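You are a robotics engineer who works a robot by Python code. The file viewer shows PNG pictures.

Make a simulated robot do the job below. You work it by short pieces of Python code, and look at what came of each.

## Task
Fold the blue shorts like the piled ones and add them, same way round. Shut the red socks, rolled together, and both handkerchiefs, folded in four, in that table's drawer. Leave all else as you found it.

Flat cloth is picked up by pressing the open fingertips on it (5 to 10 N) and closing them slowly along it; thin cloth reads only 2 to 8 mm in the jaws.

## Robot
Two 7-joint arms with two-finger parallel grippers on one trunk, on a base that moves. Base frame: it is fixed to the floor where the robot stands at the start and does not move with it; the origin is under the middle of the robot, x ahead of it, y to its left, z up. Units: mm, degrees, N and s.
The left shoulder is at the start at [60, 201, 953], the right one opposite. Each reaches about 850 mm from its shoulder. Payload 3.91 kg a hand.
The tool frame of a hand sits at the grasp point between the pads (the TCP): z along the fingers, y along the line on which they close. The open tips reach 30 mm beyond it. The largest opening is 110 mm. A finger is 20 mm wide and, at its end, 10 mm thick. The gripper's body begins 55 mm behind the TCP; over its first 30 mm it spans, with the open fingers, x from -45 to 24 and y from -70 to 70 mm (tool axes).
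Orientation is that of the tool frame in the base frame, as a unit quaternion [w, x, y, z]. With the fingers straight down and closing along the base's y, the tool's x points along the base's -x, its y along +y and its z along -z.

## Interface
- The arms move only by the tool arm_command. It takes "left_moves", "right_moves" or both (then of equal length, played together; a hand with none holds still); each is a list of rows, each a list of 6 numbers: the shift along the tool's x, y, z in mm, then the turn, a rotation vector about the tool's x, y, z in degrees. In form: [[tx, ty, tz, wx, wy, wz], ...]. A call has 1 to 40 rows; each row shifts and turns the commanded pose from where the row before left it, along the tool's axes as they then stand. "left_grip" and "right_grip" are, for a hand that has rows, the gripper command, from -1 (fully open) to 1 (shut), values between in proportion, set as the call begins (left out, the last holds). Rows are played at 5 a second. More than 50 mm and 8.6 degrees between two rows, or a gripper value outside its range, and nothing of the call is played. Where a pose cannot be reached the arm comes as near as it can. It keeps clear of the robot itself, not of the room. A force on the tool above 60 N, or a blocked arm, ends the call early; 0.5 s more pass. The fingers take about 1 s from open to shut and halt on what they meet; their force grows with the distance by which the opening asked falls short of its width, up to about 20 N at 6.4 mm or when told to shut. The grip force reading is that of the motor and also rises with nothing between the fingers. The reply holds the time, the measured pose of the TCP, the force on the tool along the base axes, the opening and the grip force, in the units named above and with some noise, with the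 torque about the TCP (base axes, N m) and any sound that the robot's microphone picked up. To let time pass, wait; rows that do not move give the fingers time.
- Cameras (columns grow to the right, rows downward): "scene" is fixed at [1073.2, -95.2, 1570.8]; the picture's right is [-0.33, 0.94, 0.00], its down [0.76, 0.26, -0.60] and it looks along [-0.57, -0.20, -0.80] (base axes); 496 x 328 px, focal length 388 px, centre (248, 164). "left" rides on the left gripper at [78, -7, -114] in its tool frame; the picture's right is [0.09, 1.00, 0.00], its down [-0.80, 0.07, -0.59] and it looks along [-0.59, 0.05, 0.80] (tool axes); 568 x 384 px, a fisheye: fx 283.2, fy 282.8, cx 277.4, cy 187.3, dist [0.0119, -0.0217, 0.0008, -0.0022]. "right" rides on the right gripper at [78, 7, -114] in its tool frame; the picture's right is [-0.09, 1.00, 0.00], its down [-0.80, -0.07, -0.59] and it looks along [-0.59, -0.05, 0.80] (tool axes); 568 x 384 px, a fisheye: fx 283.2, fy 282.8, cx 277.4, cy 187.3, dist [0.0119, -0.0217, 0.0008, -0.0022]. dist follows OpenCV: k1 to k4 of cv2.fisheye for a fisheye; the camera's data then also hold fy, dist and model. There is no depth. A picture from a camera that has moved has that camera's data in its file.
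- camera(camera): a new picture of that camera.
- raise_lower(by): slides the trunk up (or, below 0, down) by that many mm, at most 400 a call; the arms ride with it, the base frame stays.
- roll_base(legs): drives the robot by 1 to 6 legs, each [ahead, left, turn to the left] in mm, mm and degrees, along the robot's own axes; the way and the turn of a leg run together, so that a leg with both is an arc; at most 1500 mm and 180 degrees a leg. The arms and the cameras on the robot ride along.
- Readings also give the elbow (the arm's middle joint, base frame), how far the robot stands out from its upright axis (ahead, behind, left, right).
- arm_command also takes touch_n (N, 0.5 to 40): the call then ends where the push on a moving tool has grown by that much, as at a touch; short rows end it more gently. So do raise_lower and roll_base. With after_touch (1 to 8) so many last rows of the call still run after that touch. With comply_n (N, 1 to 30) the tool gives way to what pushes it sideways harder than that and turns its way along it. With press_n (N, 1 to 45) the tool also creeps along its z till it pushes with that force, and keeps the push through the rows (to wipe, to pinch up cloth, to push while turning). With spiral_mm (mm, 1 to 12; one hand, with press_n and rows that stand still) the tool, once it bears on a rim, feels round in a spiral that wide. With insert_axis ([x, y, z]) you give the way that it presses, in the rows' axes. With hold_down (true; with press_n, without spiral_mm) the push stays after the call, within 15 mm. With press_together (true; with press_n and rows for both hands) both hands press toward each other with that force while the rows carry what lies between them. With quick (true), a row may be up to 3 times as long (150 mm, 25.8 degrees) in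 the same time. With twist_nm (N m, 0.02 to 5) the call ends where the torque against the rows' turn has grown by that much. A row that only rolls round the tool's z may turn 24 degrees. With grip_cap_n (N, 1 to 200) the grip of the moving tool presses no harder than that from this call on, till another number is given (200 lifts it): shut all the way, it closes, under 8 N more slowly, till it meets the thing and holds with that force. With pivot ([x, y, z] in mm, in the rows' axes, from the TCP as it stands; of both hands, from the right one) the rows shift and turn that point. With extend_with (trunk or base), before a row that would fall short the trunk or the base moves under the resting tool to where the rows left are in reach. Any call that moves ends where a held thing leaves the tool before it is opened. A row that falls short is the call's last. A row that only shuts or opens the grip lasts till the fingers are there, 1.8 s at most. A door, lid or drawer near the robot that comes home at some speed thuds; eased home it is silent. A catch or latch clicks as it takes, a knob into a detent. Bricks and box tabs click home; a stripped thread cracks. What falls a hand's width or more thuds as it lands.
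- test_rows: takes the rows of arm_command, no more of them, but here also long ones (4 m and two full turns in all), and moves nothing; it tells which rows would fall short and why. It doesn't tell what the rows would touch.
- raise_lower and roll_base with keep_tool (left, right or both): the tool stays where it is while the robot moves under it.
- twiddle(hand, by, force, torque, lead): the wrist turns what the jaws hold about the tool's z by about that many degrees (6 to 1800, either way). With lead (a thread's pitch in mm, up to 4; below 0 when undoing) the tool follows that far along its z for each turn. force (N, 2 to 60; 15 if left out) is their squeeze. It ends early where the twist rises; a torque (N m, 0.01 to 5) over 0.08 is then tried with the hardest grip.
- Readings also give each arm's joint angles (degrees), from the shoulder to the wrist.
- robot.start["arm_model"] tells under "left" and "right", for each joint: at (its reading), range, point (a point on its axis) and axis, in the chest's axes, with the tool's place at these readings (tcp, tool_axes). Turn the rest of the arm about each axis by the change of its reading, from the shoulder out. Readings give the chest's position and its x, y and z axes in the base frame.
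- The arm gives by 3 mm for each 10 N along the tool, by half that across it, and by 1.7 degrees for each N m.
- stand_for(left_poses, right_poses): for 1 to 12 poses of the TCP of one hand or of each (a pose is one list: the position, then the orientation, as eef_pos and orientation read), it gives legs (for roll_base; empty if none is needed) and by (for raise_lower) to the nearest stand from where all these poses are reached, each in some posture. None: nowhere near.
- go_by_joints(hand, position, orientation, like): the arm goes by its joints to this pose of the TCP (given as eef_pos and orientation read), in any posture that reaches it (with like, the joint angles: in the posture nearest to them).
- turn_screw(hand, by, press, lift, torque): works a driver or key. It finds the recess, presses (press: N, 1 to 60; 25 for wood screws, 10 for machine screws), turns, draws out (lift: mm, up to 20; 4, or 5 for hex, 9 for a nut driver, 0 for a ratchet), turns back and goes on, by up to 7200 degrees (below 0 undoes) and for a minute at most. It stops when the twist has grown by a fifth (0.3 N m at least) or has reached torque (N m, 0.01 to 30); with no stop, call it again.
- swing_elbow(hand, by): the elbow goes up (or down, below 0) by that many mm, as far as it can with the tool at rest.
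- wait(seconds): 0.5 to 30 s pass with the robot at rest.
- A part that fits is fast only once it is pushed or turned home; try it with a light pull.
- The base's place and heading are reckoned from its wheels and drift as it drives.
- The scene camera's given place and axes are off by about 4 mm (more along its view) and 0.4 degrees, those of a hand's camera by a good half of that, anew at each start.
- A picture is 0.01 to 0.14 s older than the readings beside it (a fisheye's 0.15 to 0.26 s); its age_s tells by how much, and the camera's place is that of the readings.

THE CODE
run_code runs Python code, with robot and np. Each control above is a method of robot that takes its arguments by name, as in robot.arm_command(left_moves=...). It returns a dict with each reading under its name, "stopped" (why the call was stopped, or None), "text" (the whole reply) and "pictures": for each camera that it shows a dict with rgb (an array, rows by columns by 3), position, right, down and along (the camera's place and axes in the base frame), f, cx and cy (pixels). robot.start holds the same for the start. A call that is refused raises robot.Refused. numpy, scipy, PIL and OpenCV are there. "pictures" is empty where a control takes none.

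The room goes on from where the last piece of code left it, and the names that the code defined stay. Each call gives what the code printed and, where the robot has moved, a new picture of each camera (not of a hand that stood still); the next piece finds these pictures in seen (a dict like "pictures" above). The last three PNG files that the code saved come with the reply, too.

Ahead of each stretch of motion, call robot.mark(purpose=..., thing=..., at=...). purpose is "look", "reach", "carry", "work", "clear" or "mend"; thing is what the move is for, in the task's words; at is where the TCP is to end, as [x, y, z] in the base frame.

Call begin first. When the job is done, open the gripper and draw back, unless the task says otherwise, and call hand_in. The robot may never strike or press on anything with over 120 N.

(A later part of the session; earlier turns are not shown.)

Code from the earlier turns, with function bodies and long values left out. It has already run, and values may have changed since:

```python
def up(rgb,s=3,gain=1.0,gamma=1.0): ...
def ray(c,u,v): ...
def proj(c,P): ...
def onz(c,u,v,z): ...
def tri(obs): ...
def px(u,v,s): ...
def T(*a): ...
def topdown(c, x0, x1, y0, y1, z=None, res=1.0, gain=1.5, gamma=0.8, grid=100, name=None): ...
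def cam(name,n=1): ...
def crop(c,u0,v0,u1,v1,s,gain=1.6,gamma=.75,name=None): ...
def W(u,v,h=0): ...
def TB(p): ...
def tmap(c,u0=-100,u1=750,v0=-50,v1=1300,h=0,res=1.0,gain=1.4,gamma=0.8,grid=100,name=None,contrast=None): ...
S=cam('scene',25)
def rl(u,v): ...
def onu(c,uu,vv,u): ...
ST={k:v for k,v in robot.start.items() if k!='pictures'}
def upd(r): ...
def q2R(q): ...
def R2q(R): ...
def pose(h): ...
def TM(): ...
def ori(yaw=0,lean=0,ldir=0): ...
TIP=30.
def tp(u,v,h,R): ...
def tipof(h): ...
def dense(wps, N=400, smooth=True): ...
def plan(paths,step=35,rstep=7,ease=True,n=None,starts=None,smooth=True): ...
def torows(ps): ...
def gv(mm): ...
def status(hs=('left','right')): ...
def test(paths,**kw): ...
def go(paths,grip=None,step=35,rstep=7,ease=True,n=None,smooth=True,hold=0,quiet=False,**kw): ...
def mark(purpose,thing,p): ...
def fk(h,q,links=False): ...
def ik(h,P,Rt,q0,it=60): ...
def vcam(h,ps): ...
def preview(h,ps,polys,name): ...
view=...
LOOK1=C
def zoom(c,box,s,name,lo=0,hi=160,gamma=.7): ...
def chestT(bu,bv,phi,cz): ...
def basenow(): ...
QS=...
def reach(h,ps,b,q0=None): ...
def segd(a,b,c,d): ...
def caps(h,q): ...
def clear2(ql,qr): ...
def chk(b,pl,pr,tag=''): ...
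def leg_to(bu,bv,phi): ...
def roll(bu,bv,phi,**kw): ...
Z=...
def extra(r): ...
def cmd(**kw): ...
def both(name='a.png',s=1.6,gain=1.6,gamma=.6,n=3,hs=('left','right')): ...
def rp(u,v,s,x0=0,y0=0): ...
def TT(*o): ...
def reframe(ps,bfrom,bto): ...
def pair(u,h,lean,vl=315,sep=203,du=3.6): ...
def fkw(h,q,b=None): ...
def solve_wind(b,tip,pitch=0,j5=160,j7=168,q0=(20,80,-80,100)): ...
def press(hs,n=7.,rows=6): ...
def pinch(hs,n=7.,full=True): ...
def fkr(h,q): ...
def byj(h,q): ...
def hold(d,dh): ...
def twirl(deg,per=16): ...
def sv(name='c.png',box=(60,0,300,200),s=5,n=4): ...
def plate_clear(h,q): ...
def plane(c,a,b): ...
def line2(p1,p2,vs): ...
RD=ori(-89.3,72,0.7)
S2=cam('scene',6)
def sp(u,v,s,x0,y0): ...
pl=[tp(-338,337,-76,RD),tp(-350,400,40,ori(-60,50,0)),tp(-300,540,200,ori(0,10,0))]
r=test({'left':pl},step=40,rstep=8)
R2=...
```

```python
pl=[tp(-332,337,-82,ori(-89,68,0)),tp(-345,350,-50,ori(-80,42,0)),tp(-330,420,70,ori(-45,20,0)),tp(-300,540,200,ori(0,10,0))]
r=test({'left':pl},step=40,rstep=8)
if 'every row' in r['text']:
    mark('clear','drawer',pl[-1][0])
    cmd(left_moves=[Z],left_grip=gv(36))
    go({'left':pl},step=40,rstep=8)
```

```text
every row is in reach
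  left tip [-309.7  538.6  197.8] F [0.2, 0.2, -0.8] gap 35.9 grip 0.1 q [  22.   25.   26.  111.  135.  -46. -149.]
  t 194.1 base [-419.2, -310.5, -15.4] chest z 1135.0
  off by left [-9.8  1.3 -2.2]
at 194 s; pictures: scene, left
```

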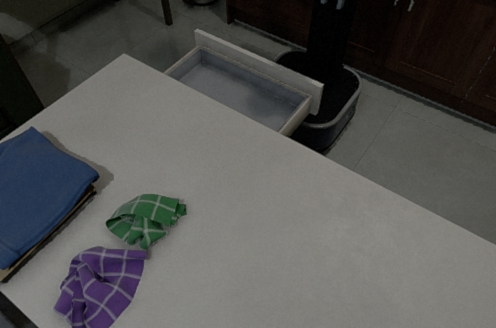

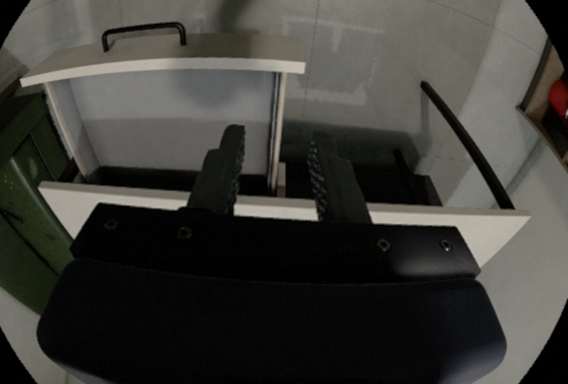

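```python
mark('carry','red socks',W(-190,140,-95))
roll(-590,400,0);status()
RP=ori(90,18,180)
pr=[tp(-140,170,150,ori(100,10,180)),tp(-190,148,-10,RP)]
r=test({'right':pr+[tp(-190,148,-122,RP)]},step=30)
if 'every row' in r['text']:
    go({'right':pr},step=30)
    R2=cam('right',4);L2=cam('left',4)
    tmap(R2,-350,50,30,650,h=-80,res=.6,grid=50,gain=1.6,name='a.png');both('b.png');sv(box=(130,10,340,160),s=6)
```

```text
leg [180.7 106.   -0.7]
base [-5.807e+02  4.025e+02  1.000e-01  1.135e+03]
  left tip [-124.   642.6  197.2] F [0.1, 0.2, -0.4] gap 35.9 grip 0.1 q [  22.   25.   26.  111.  135.  -45. -149.]
  right tip [-13.1 217.3 299.6] F [0.2, -0.4, -0.4] gap 7.3 grip 16.2 q [ -42.   60.  -77.   67. -142.  -84.   40.]
  t 196.1 base [-206.8, -257.9, -16.0] chest z 1135.0
every row is in reach
  right tip [-189.6  147.9   -9.6] F [0.0, -0.2, -0.3] gap 6.5 grip 14.5 q [ -28.   82.  -63.   98. -124.  -55.   42.]
  t 200.1 base [-206.8, -257.9, -16.0] chest z 1135.0
at 200 s; pictures: scene, right, left, a.png, b.png, c.png
```

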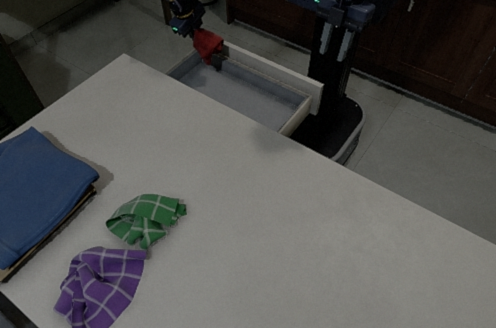

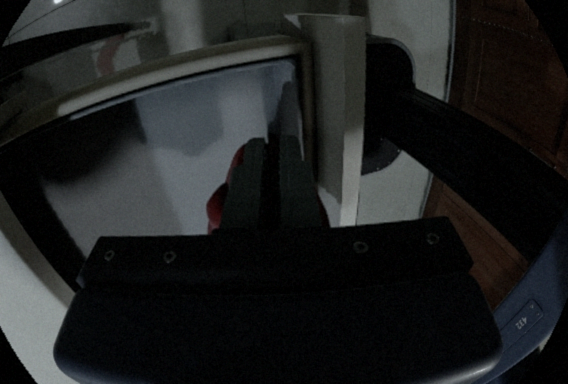

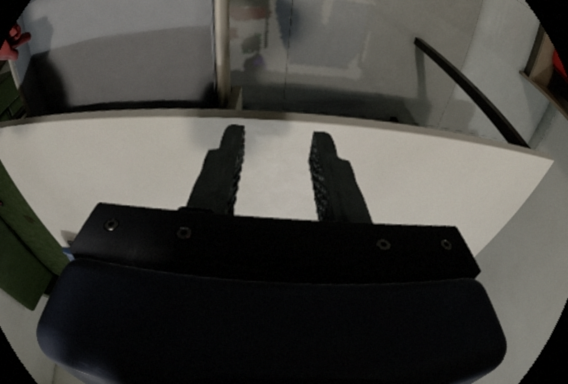

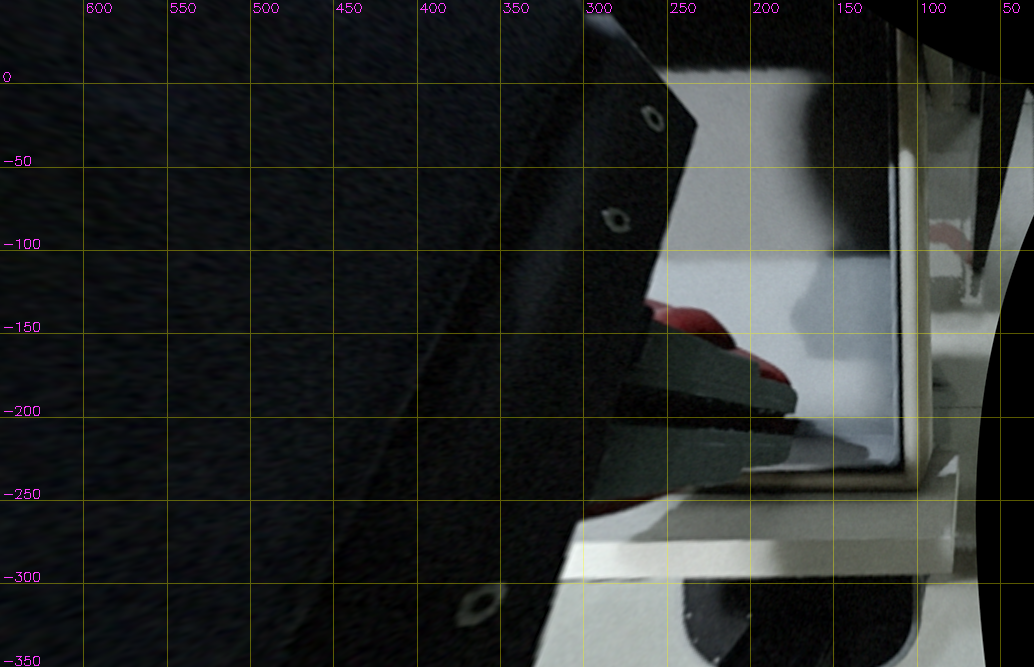

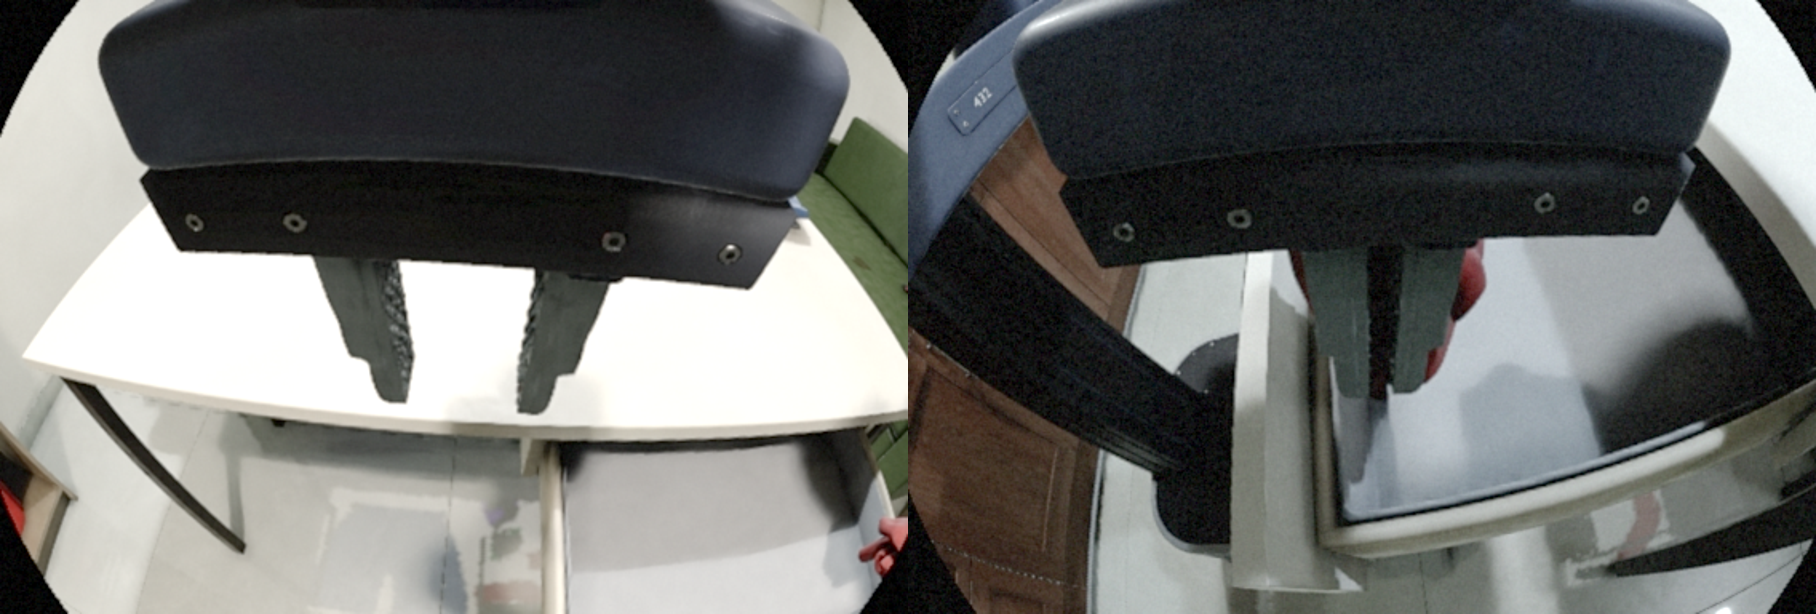

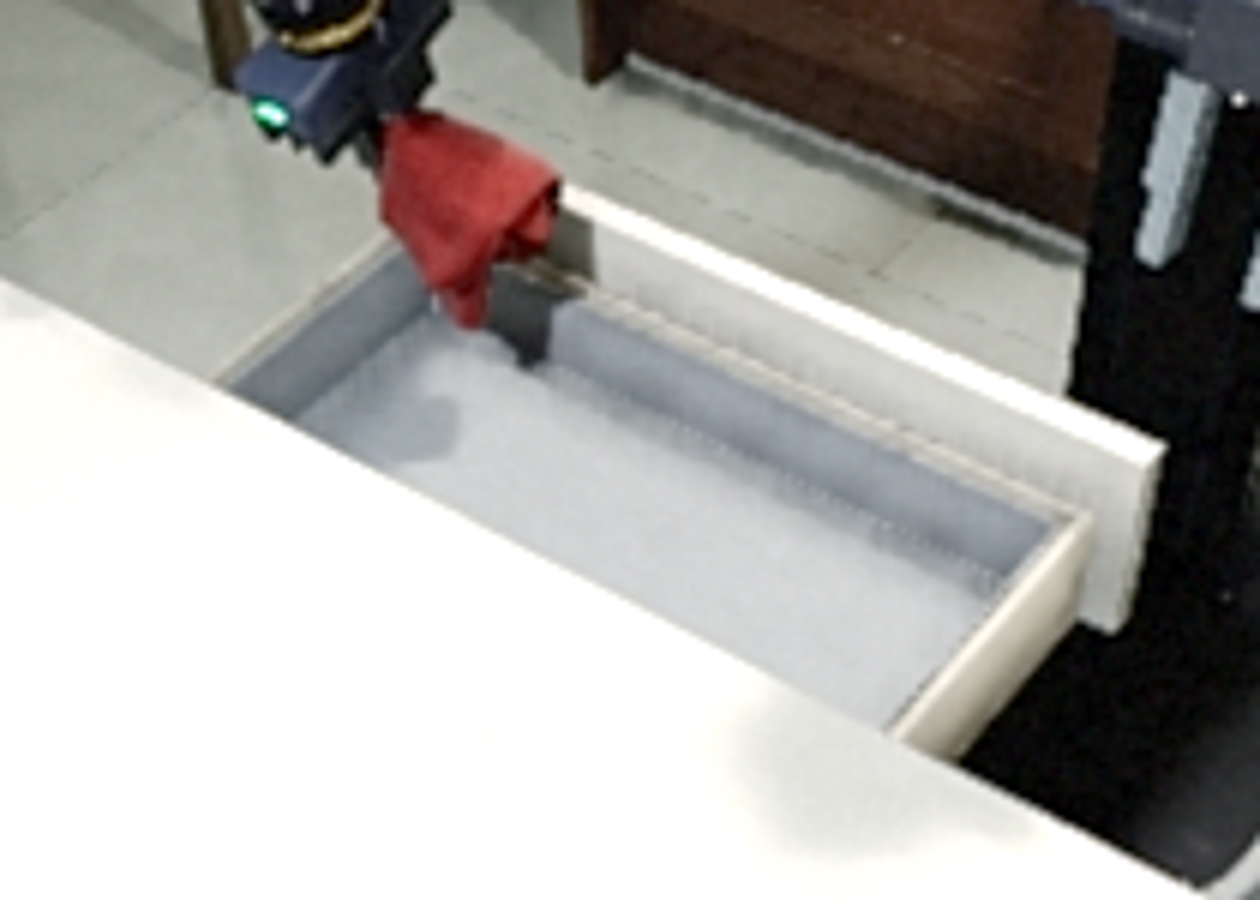

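```python
pr=[tp(-197,143,-80,RP),tp(-186,143,-105,RP),tp(-165,143,-122,ori(90,24,180))]
go({'right':pr},step=16)
both('b.png');sv(box=(150,30,270,120),s=10,n=10)
```

```text
right tip [-165.3  143.  -122.5] F [-0.8, -0.6, 1.0] gap 6.8 grip 14.1 q [ -16.   99.  -60.   74. -125.  -59.   53.]
  t 203.3 base [-206.8, -257.9, -16.0] chest z 1135.0
at 204 s; pictures: scene, right, b.png, c.png
```

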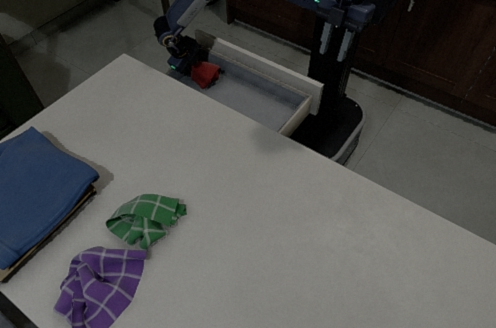

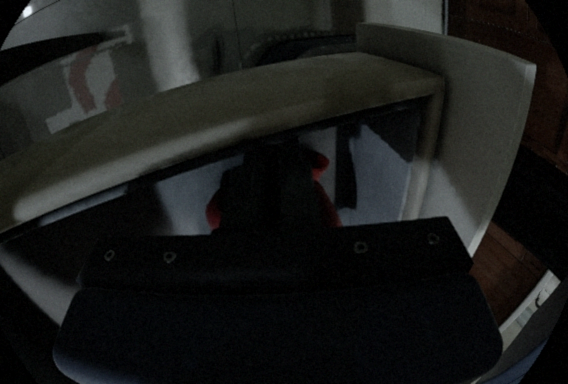

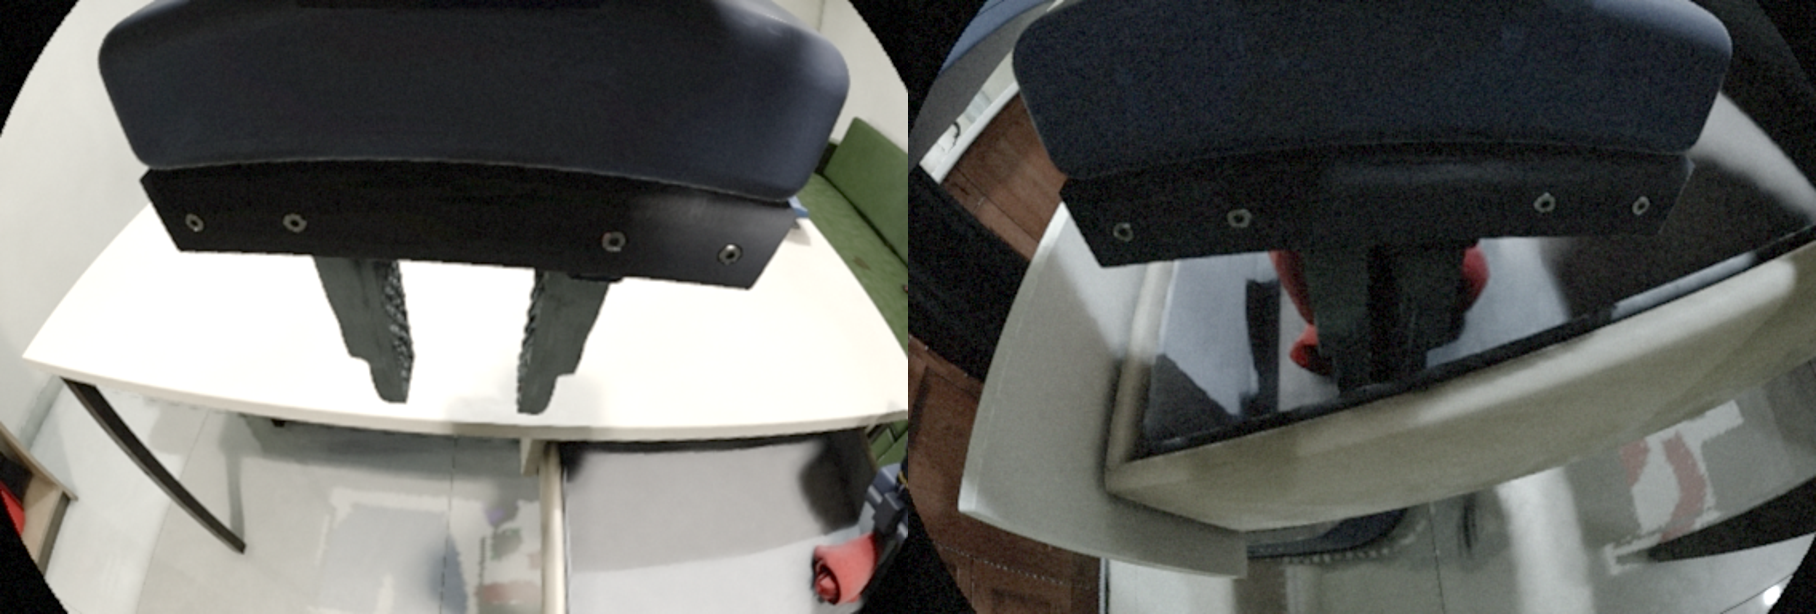

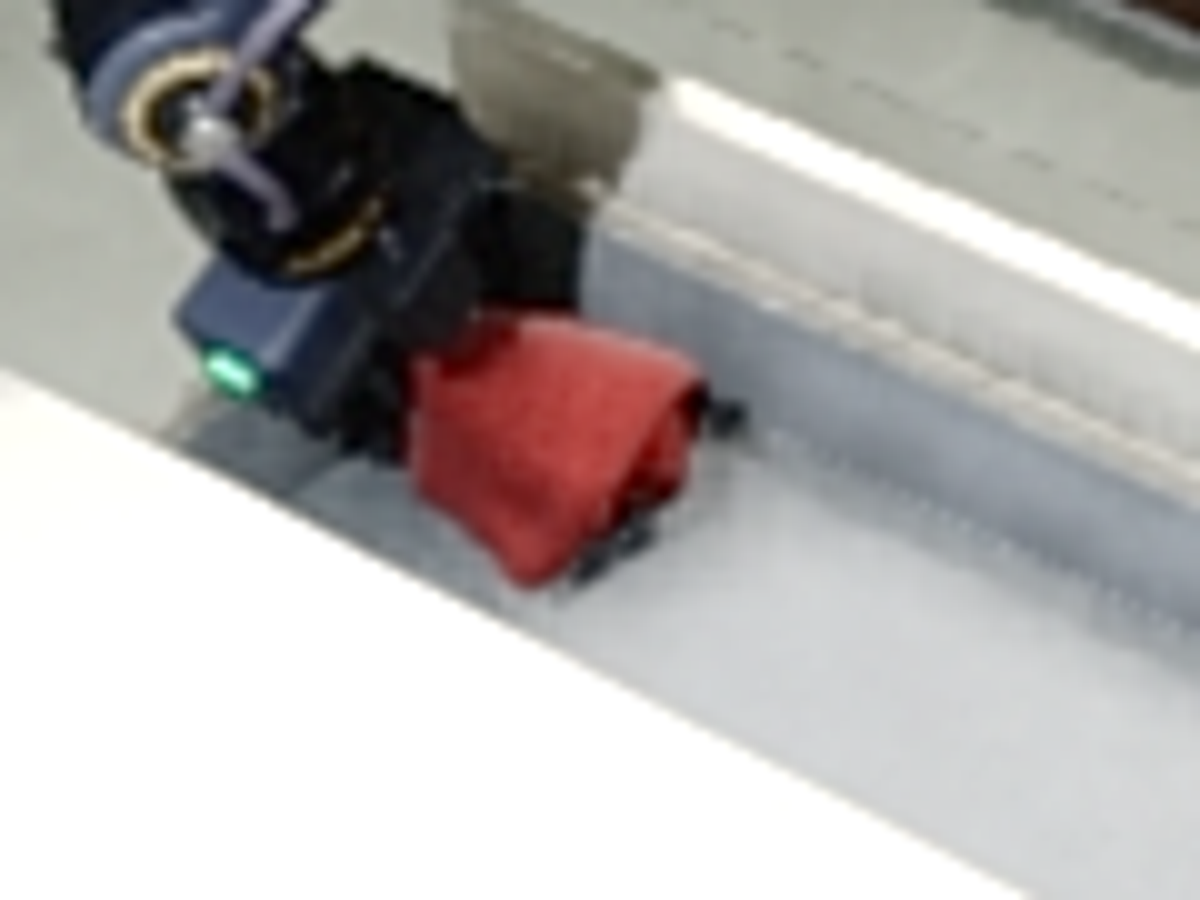

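```python
status(['left','right']) if True else None
```

```text
  left tip [-124.6  642.4  197.6] F [0.2, 0.5, -0.4] gap 35.9 grip 0.1 q [  22.   25.   26.  111.  135.  -45. -149.]
  right tip [-165.3  143.  -122.5] F [-0.8, -0.6, 1.0] gap 6.8 grip 14.1 q [ -16.   99.  -60.   74. -125.  -59.   53.]
  t 203.3 base [-206.8, -257.9, -16.0] chest z 1135.0
at 204 s; pictures: none, as the robot has not moved
```

```python
both('a.png')
c=cam('scene',4);view(c,2.5,name='b.png')
p,R=pose('right');print(TB(p),(TM().T@R).round(2))
```

```text
[-153.03708083  143.07862136  -95.1       ] [[-0.   -0.91 -0.41]
 [-1.    0.   -0.  ]
 [ 0.    0.41 -0.91]]
at 204 s; pictures: a.png, b.png
```

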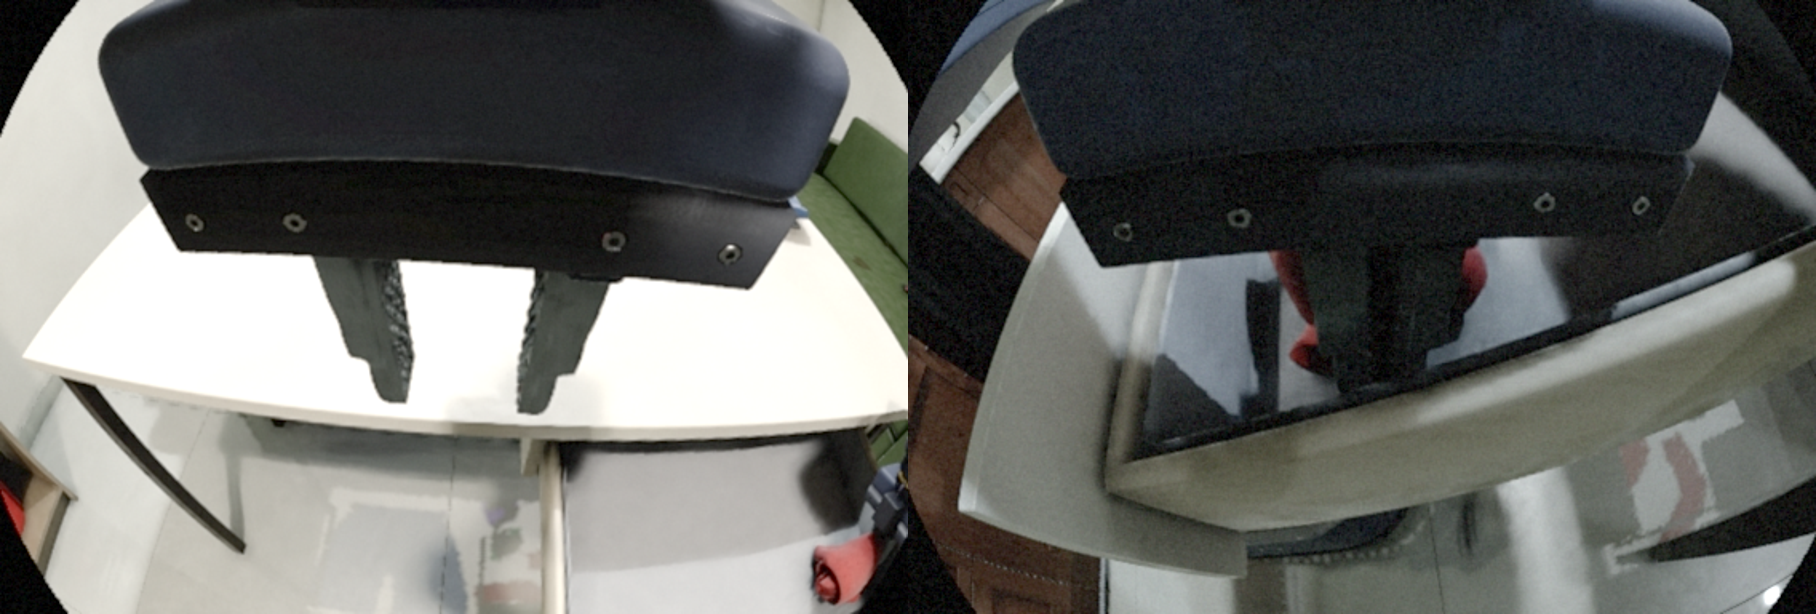

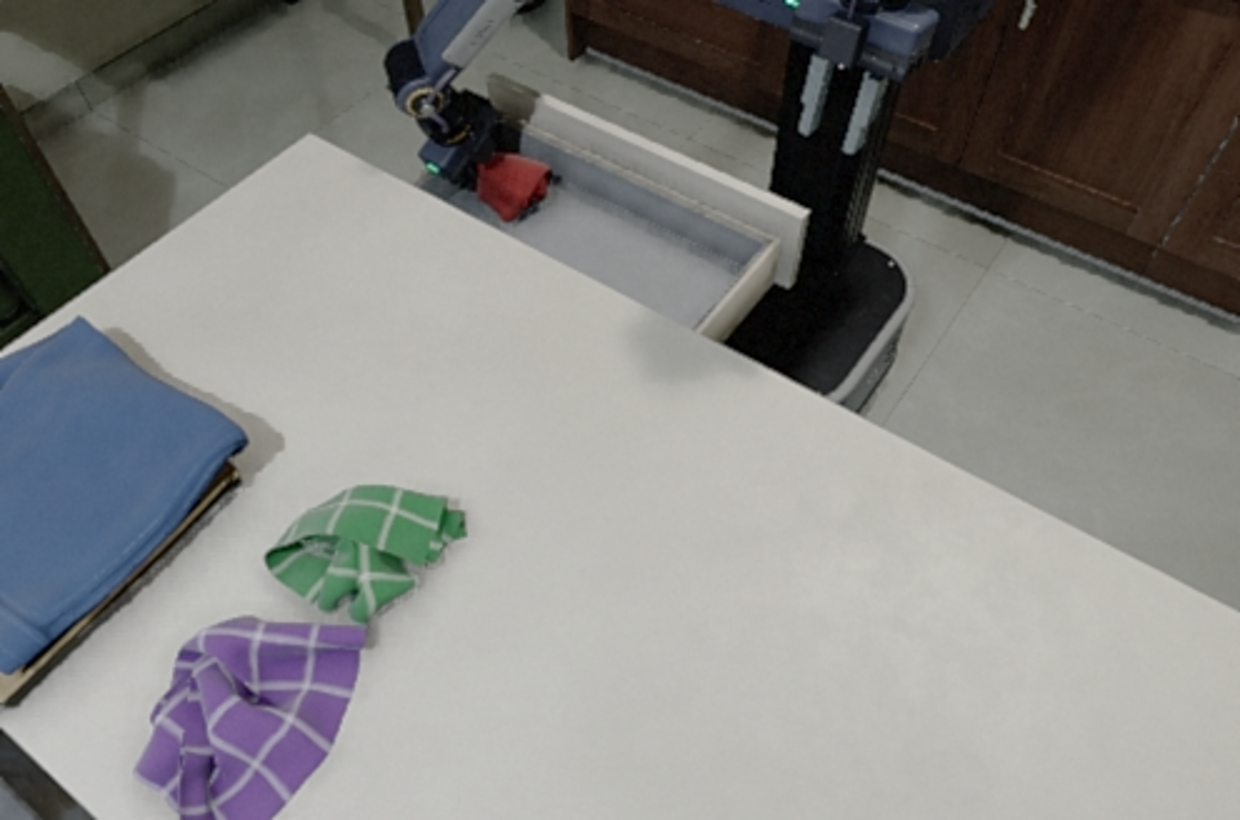

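```python
R=ori(90,24,180)
P=[tp(-160,136,-108,R),tp(-140,134,-60,R),tp(-115,150,60,ori(90,15,180))]
r=test({'right':P})
mark('clear','red socks',P[-1][0])
go({'right':[tp(-164,142,-119,R)]},grip={'right':38},n=2,hold=3,grip_cap_n=200)
go({'right':P},step=25)
```

```text
every row is in reach
  right tip [-164.   142.2 -119.8] F [0.1, -0.2, -0.1] gap 37.7 grip 0.0 q [ -16.   98.  -60.   74. -125.  -60.   53.]
  t 204.9 base [-206.8, -257.9, -16.0] chest z 1135.0
  right tip [-115.2  149.5   60.2] F [0.3, -0.5, -0.1] gap 37.7 grip 0.1 q [ -30.   78.  -70.   87. -130.  -67.   50.]
  t 207.2 base [-206.8, -257.9, -16.0] chest z 1135.0
at 207 s; pictures: scene, right
```

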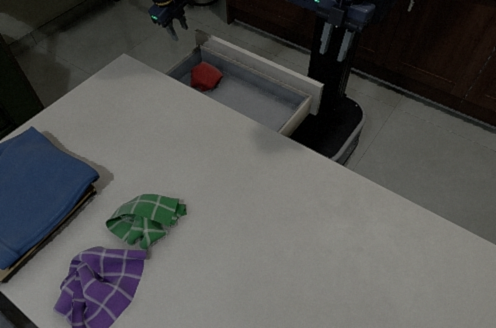

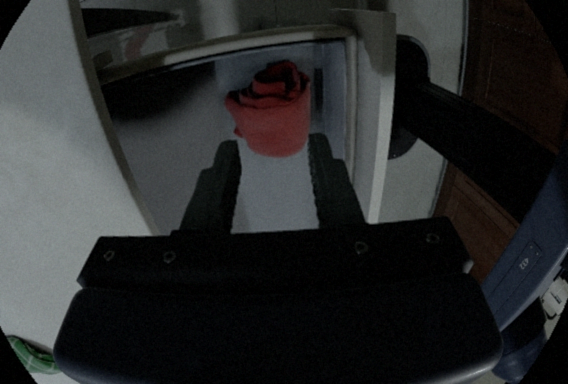

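```python
c=cam('right',5);zoom(c,(200,190,400,370),5,'a.png',hi=140)
cl=cam('left',4);zoom(cl,(420,260,568,384),6,'b.png',hi=255,gamma=1)
S2=cam('scene',12);crop(S2,40,180,210,328,7,gain=2.0,gamma=.75,name='c.png')
```

```text
at 207 s; pictures: a.png, b.png, c.png
```

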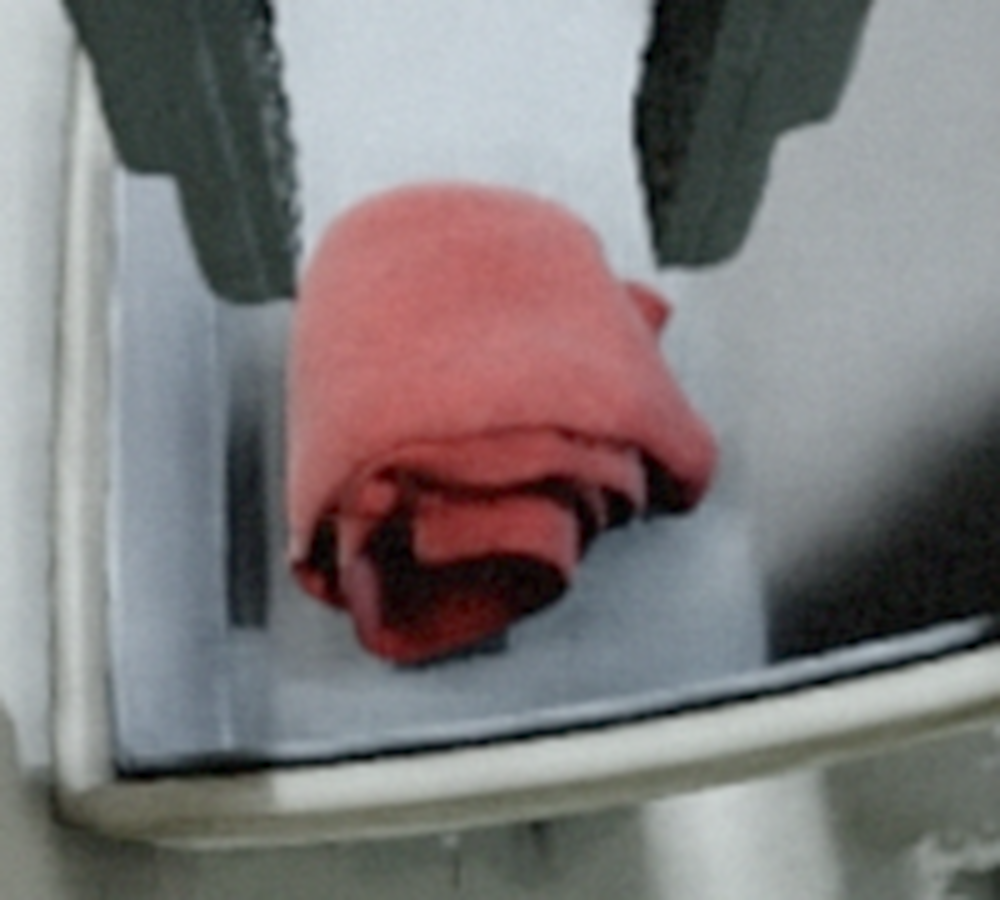

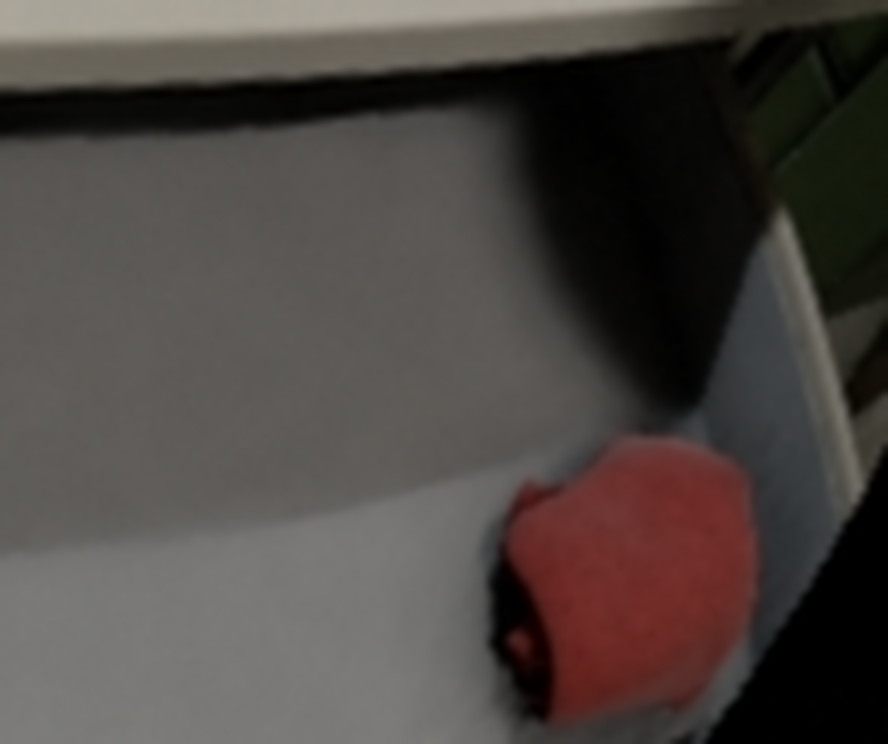

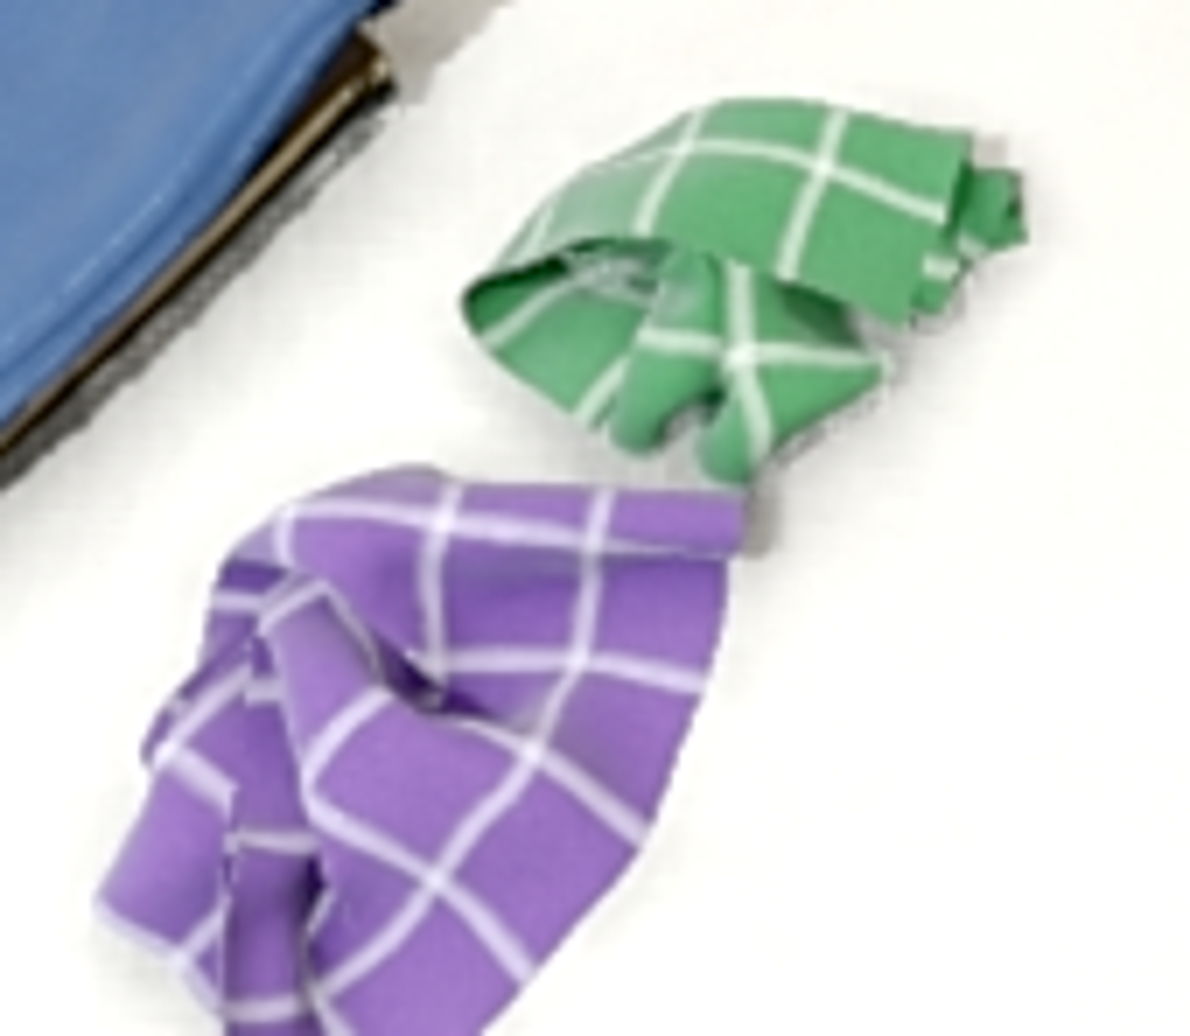

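```python
tmap(S2,260,700,360,660,h=15,res=0.4,grid=50,gain=1.7,name='a.png')
print(TB(LOOK1['position']))
tmap(LOOK1,260,700,360,660,h=15,res=0.4,grid=50,gain=1.7,name='b.png')
view(LOOK1,2,name='c.png')
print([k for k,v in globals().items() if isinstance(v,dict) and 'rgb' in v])
```

```text
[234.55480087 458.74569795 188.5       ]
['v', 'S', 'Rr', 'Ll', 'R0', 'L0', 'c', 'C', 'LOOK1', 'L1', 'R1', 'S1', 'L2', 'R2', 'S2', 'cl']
at 207 s; pictures: a.png, b.png, c.png
```

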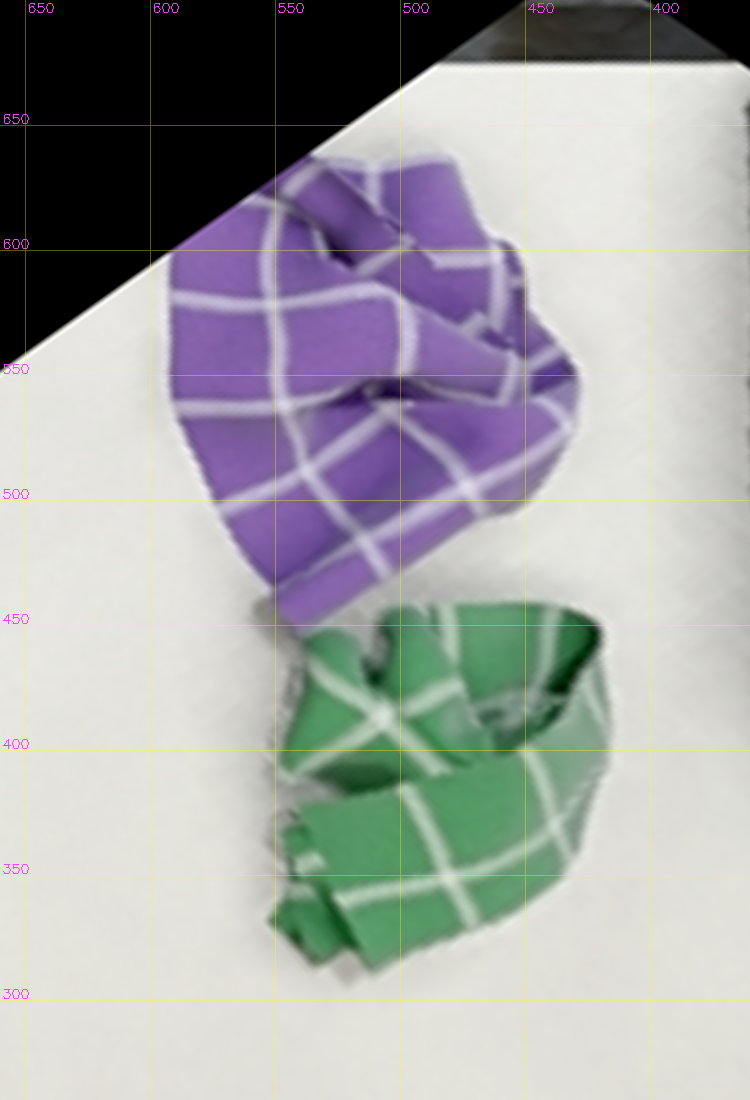

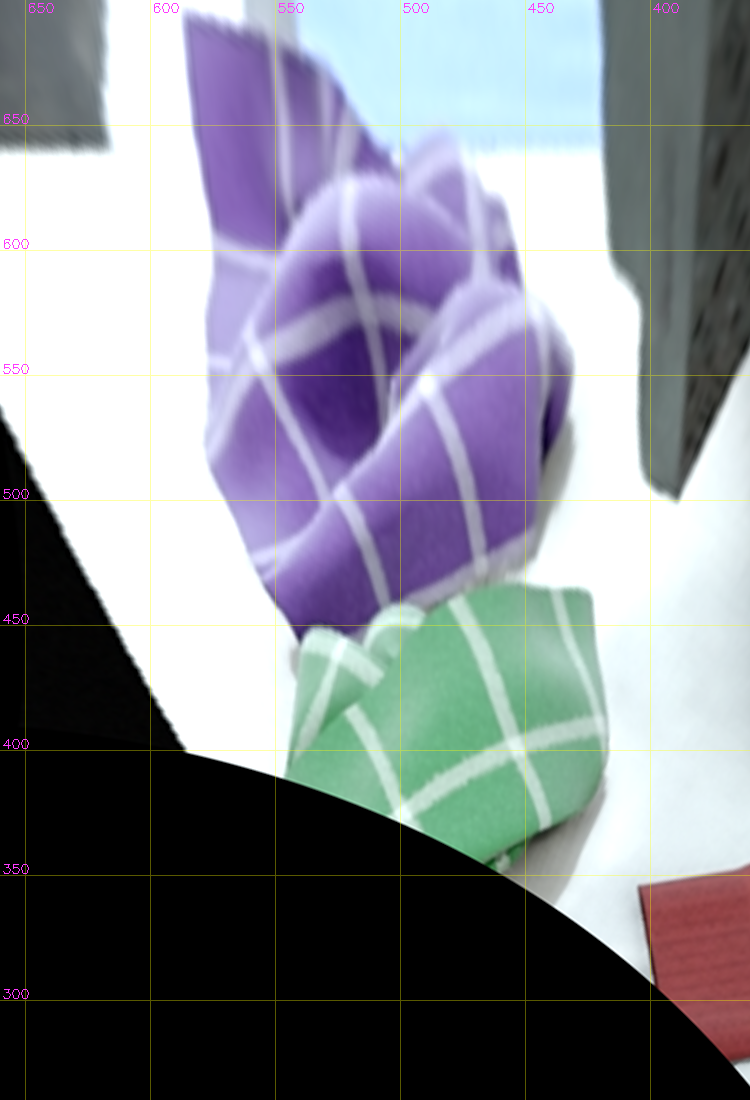

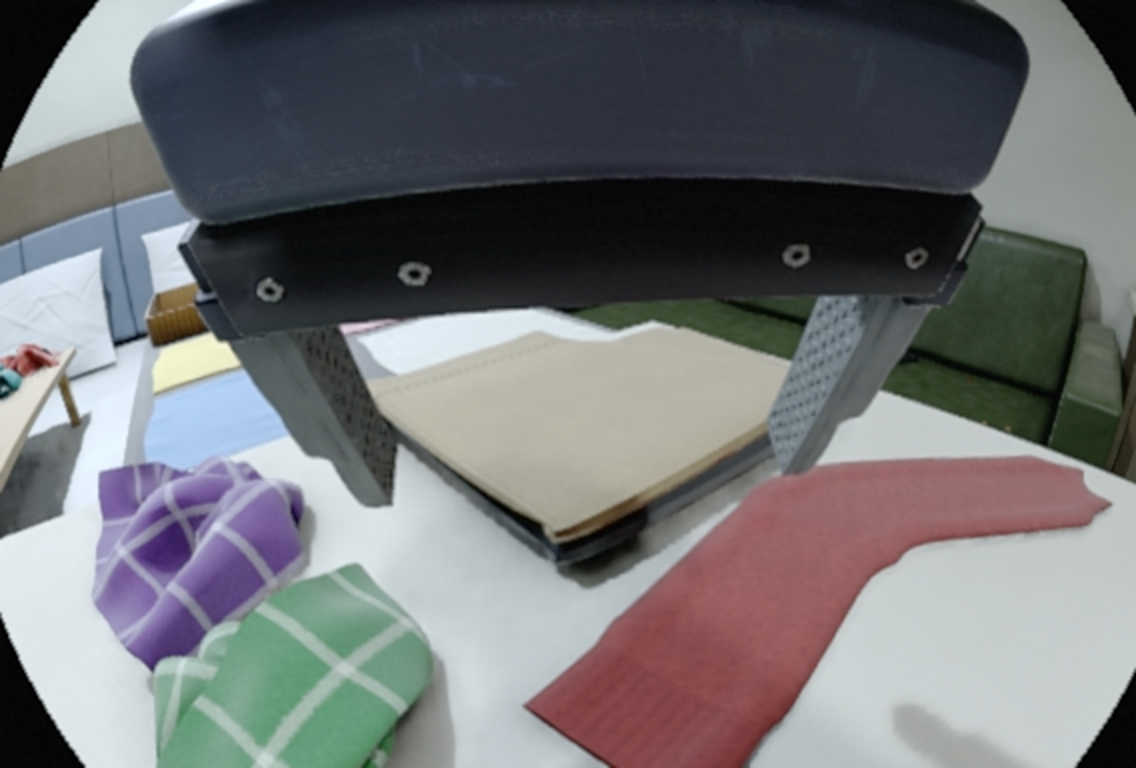

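```python
print([j['range'] for j in robot.start['arm_model']['left']['joints']] if 'joints' in robot.start['arm_model']['left'] else robot.start['arm_model']['left'])
print('scene cam',TB(S['position']).round())
print(QS)
B=(-170,730,-12,1135)
for tag,pl,pr in [('ready',tp(330,680,150,ori(-70)),tp(230,480,170,ori(0,10,0))),
                  ('hang',tp(300,860,300,ori(-90)),tp(300,600,300,ori(90))),
                  ('lay far',tp(420,860,10,ori(-90,35,180)),tp(420,600,10,ori(90,35,180))),
                  ('lay near',tp(220,860,10,ori(-90,35,0)),tp(220,600,10,ori(90,35,0))),
                  ]:
    chk(B,pl,pr,tag)
    print('    flipped',reach('left',pl,B,ST['left_joint angles']),reach('right',pr,B,ST['right_joint angles']))
```

```text
{'at': [-30.91, 33.93, -7.73, 81.13, -14.52, 74.07, 29.28], 'range': [[-129.0, 129.0], [-84.0, 118.0], [-147.0, 147.0], [2.0, 152.0], [-164.0, 164.0], [-115.0, 115.0], [-172.0, 172.0]], 'point': [[58.8, 146.7, -151.0], [58.6, 201.9, 0.2], [107.0, 203.5, 89.3], [220.0, 207.2, 297.1], [303.8, 160.3, 269.9], [482.0, 60.6, 212.1], [482.1, 60.6, 142.1]], 'axis': [[-0.0014, 0.3434, 0.9392], [0.5141, 0.8058, -0.2939], [-0.4776, -0.0157, -0.8784], [0.4135, 0.8782, -0.2405], [-0.8396, 0.47, 0.2725], [0.4886, 0.8725, 0.0007], [-0.0022, 0.0004, 1.0]], 'slides': [False, False, False, False, False, False, False], 'tcp': [482.4, 60.5, 7.1], 'tool_axes': [[-1.0, -0.0005, -0.0022], [-0.0005, 1.0, -0.0004], [0.0022, -0.0004, -1.0]]}
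scene cam [604. 915. 777.]
{'left': [[-30, 34, -8, 81, -14, 74, 29], [0, 0, 0, 100, 20, 84, 0], [-60, 40, 30, 70, -30, 70, 30]], 'right': [[30, 34, 8, 81, 14, 74, -29], [0, 0, 0, 100, -20, 84, 0], [60, 40, -30, 70, 30, 70, -30]]}
ready L [-18.  49.   2.  88. -26.  52. -21.] 0.0 R [-16.  29. -10. 115. -27.  32.  17.] 0.2 clear 83
    flipped (array([  20.97476034,   77.8874334 ,   74.291658  ,   88.86713736,
         94.18923417,  -93.11913598, -170.        ]), np.float64(2.0031585856343033), np.float64(2.6195085755096077)) (array([ -62.00531716,   67.9545083 ,  -82.86502409,  114.76428159,
       -112.68942132,  -55.00783596,  119.46239995]), np.float64(0.18286117696822382), np.float64(0.01827744099720289))
hang L [ -6.  16.   1.  99. -22.  69. -62.] 0.1 R [-14.  40.  22.  79. -32.  77. -58.] 0.1 clear 160
    flipped (array([  44.86299154,   66.69677987,  105.37292469,   99.97765365,
        105.94102513, -113.        , -170.        ]), np.float64(18.608537628016613), np.float64(30.83835265549176)) (array([ -67.10645566,   69.88837339,  -87.35644483,   79.45660924,
       -129.83535399,  -87.03891093,   66.22396859]), np.float64(0.07482903917630451), np.float64(0.030017702402342132))
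lay far L [  8.  90. -14.  20.  -2. 102. -84.] 1.7 R [-14. 105.  -8.   4.  -8. 106. -83.] 58.4 clear 174
    flipped (array([  29.01097525,   94.95684859,   76.00498335,   39.24676252,
         94.20338395, -110.56080247, -170.        ]), np.float64(25.21455051342415), np.float64(71.99509239028357)) (array([ -14.49527449,  105.83017451,  -77.69365454,    4.        ,
       -118.01624377, -107.3122687 ,   96.25524444]), np.float64(59.6693715384229), np.float64(6.094896644794283))
lay near L [-43.  87. -42. 141.  -0. -57. -41.] 0.3 R [-56.  80. -35. 128.  -1. -39. -54.] 0.3 clear -83
    flipped (array([   4.5183806 ,   65.65516424,   -4.21211324,  141.42538536,
         17.78468475,  -66.6935695 , -102.23066707]), np.float64(0.2326634699970645), np.float64(0.004240832098868315)) (array([  10.34200733,   74.48808598,   26.51665783,  127.49791634,
       -147.83959564,   64.32597962,   35.04166832]), np.float64(0.6136577746000232), np.float64(0.18583216274233522))
at 207 s; pictures: none, as the robot has not moved
```

```python
B=(-190,715,-8,1135)
plr=tp(320,690,120,ori(-70,30,-70));prr=tp(240,500,150,ori(0,12,0))
ql,qr=chk(B,plr,prr,'ready')
print(plate_clear('left',ql),plate_clear('right',qr))
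for h,q in (('left',ql),('right',qr)):
    P,R=fkr(h,q);print(h,TB(P+R[:,2]*TIP).round())
for tag,pl,pr in [('hang',tp(380,860,300,ori(-90)),tp(380,620,300,ori(90))),
                  ('lay near',tp(270,860,10,ori(-90,35,0)),tp(270,620,10,ori(90,35,0))),
                  ('mid',tp(420,860,140,ori(-90,0,0)),tp(420,620,140,ori(90,0,0))),
                  ('scoop',tp(378,530,10,ori(0,45,-90)),tp(150,300,200,ori(0))),
                  ('scoopR',tp(300,900,200,ori(0)),tp(378,530,10,ori(0,45,-90))),
                  ('drawer',tp(200,900,200,ori(0)),tp(-85,395,-128,ori(0,35,90))),
                  ('drawer',tp(200,900,200,ori(0)),tp(-85,385,-128,ori(0,35,-90))),
                  ]:
    chk(B,pl,pr,tag)
polys=[[(305,420,0),(305,550,0),(455,550,0),(455,420,0)],[(450,430,0),(450,590,0),(640,590,0),(640,430,0)]]
preview('left',plr,polys,'a.png');preview('right',prr,polys,'b.png')
```

```text
ready L [  7.  47.  17. 104. -23.  17. -39.] 0.0 R [-22.  34. -16. 114. -25.  26.  20.] 0.0 clear 116
225 168
left [-74. 450. 119.]
right [-125.  251.  149.]
hang L [ -3.  34.   5.  73. -23.  77. -69.] 0.0 R [-18.  54.  17.  52. -31.  86. -64.] 0.1 clear 140
lay near L [-49.  94. -59. 129. -22. -50. -18.] 0.1 R [-57.  82. -40. 116.  -9. -27. -41.] 0.0 clear -90
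mid L [  5.  52.   6.  72. -29.  60. -68.] 0.0 R [-14.  70.  13.  49. -33.  71. -66.] 0.0 clear 140
scoop L [ 3. 83. 21. 64.  8. 28. -1.] 0.0 R [ 16.  18.  -5. 108. -23.  50. -14.] 0.0 clear 293
scoopR L [ -9.  28. -15. 101. -17.  51.  15.] 0.0 R [-32.  94. -29.  48. -32.  70.  38.] 0.2 clear 99
drawer L [-15.  16. -18. 122. -22.  45.  22.] 0.1 R [ 70.  67.  -1. 109.   5.  20. -83.] 0.0 clear 293
drawer L [-15.  16. -18. 122. -22.  45.  22.] 0.1 R [ 26. 101.  -8. 128.  39. -82. -49.] 0.2 clear 293
cam [267. 818. 206.]
cam [134. 506. 275.]
at 207 s; pictures: a.png, b.png
```

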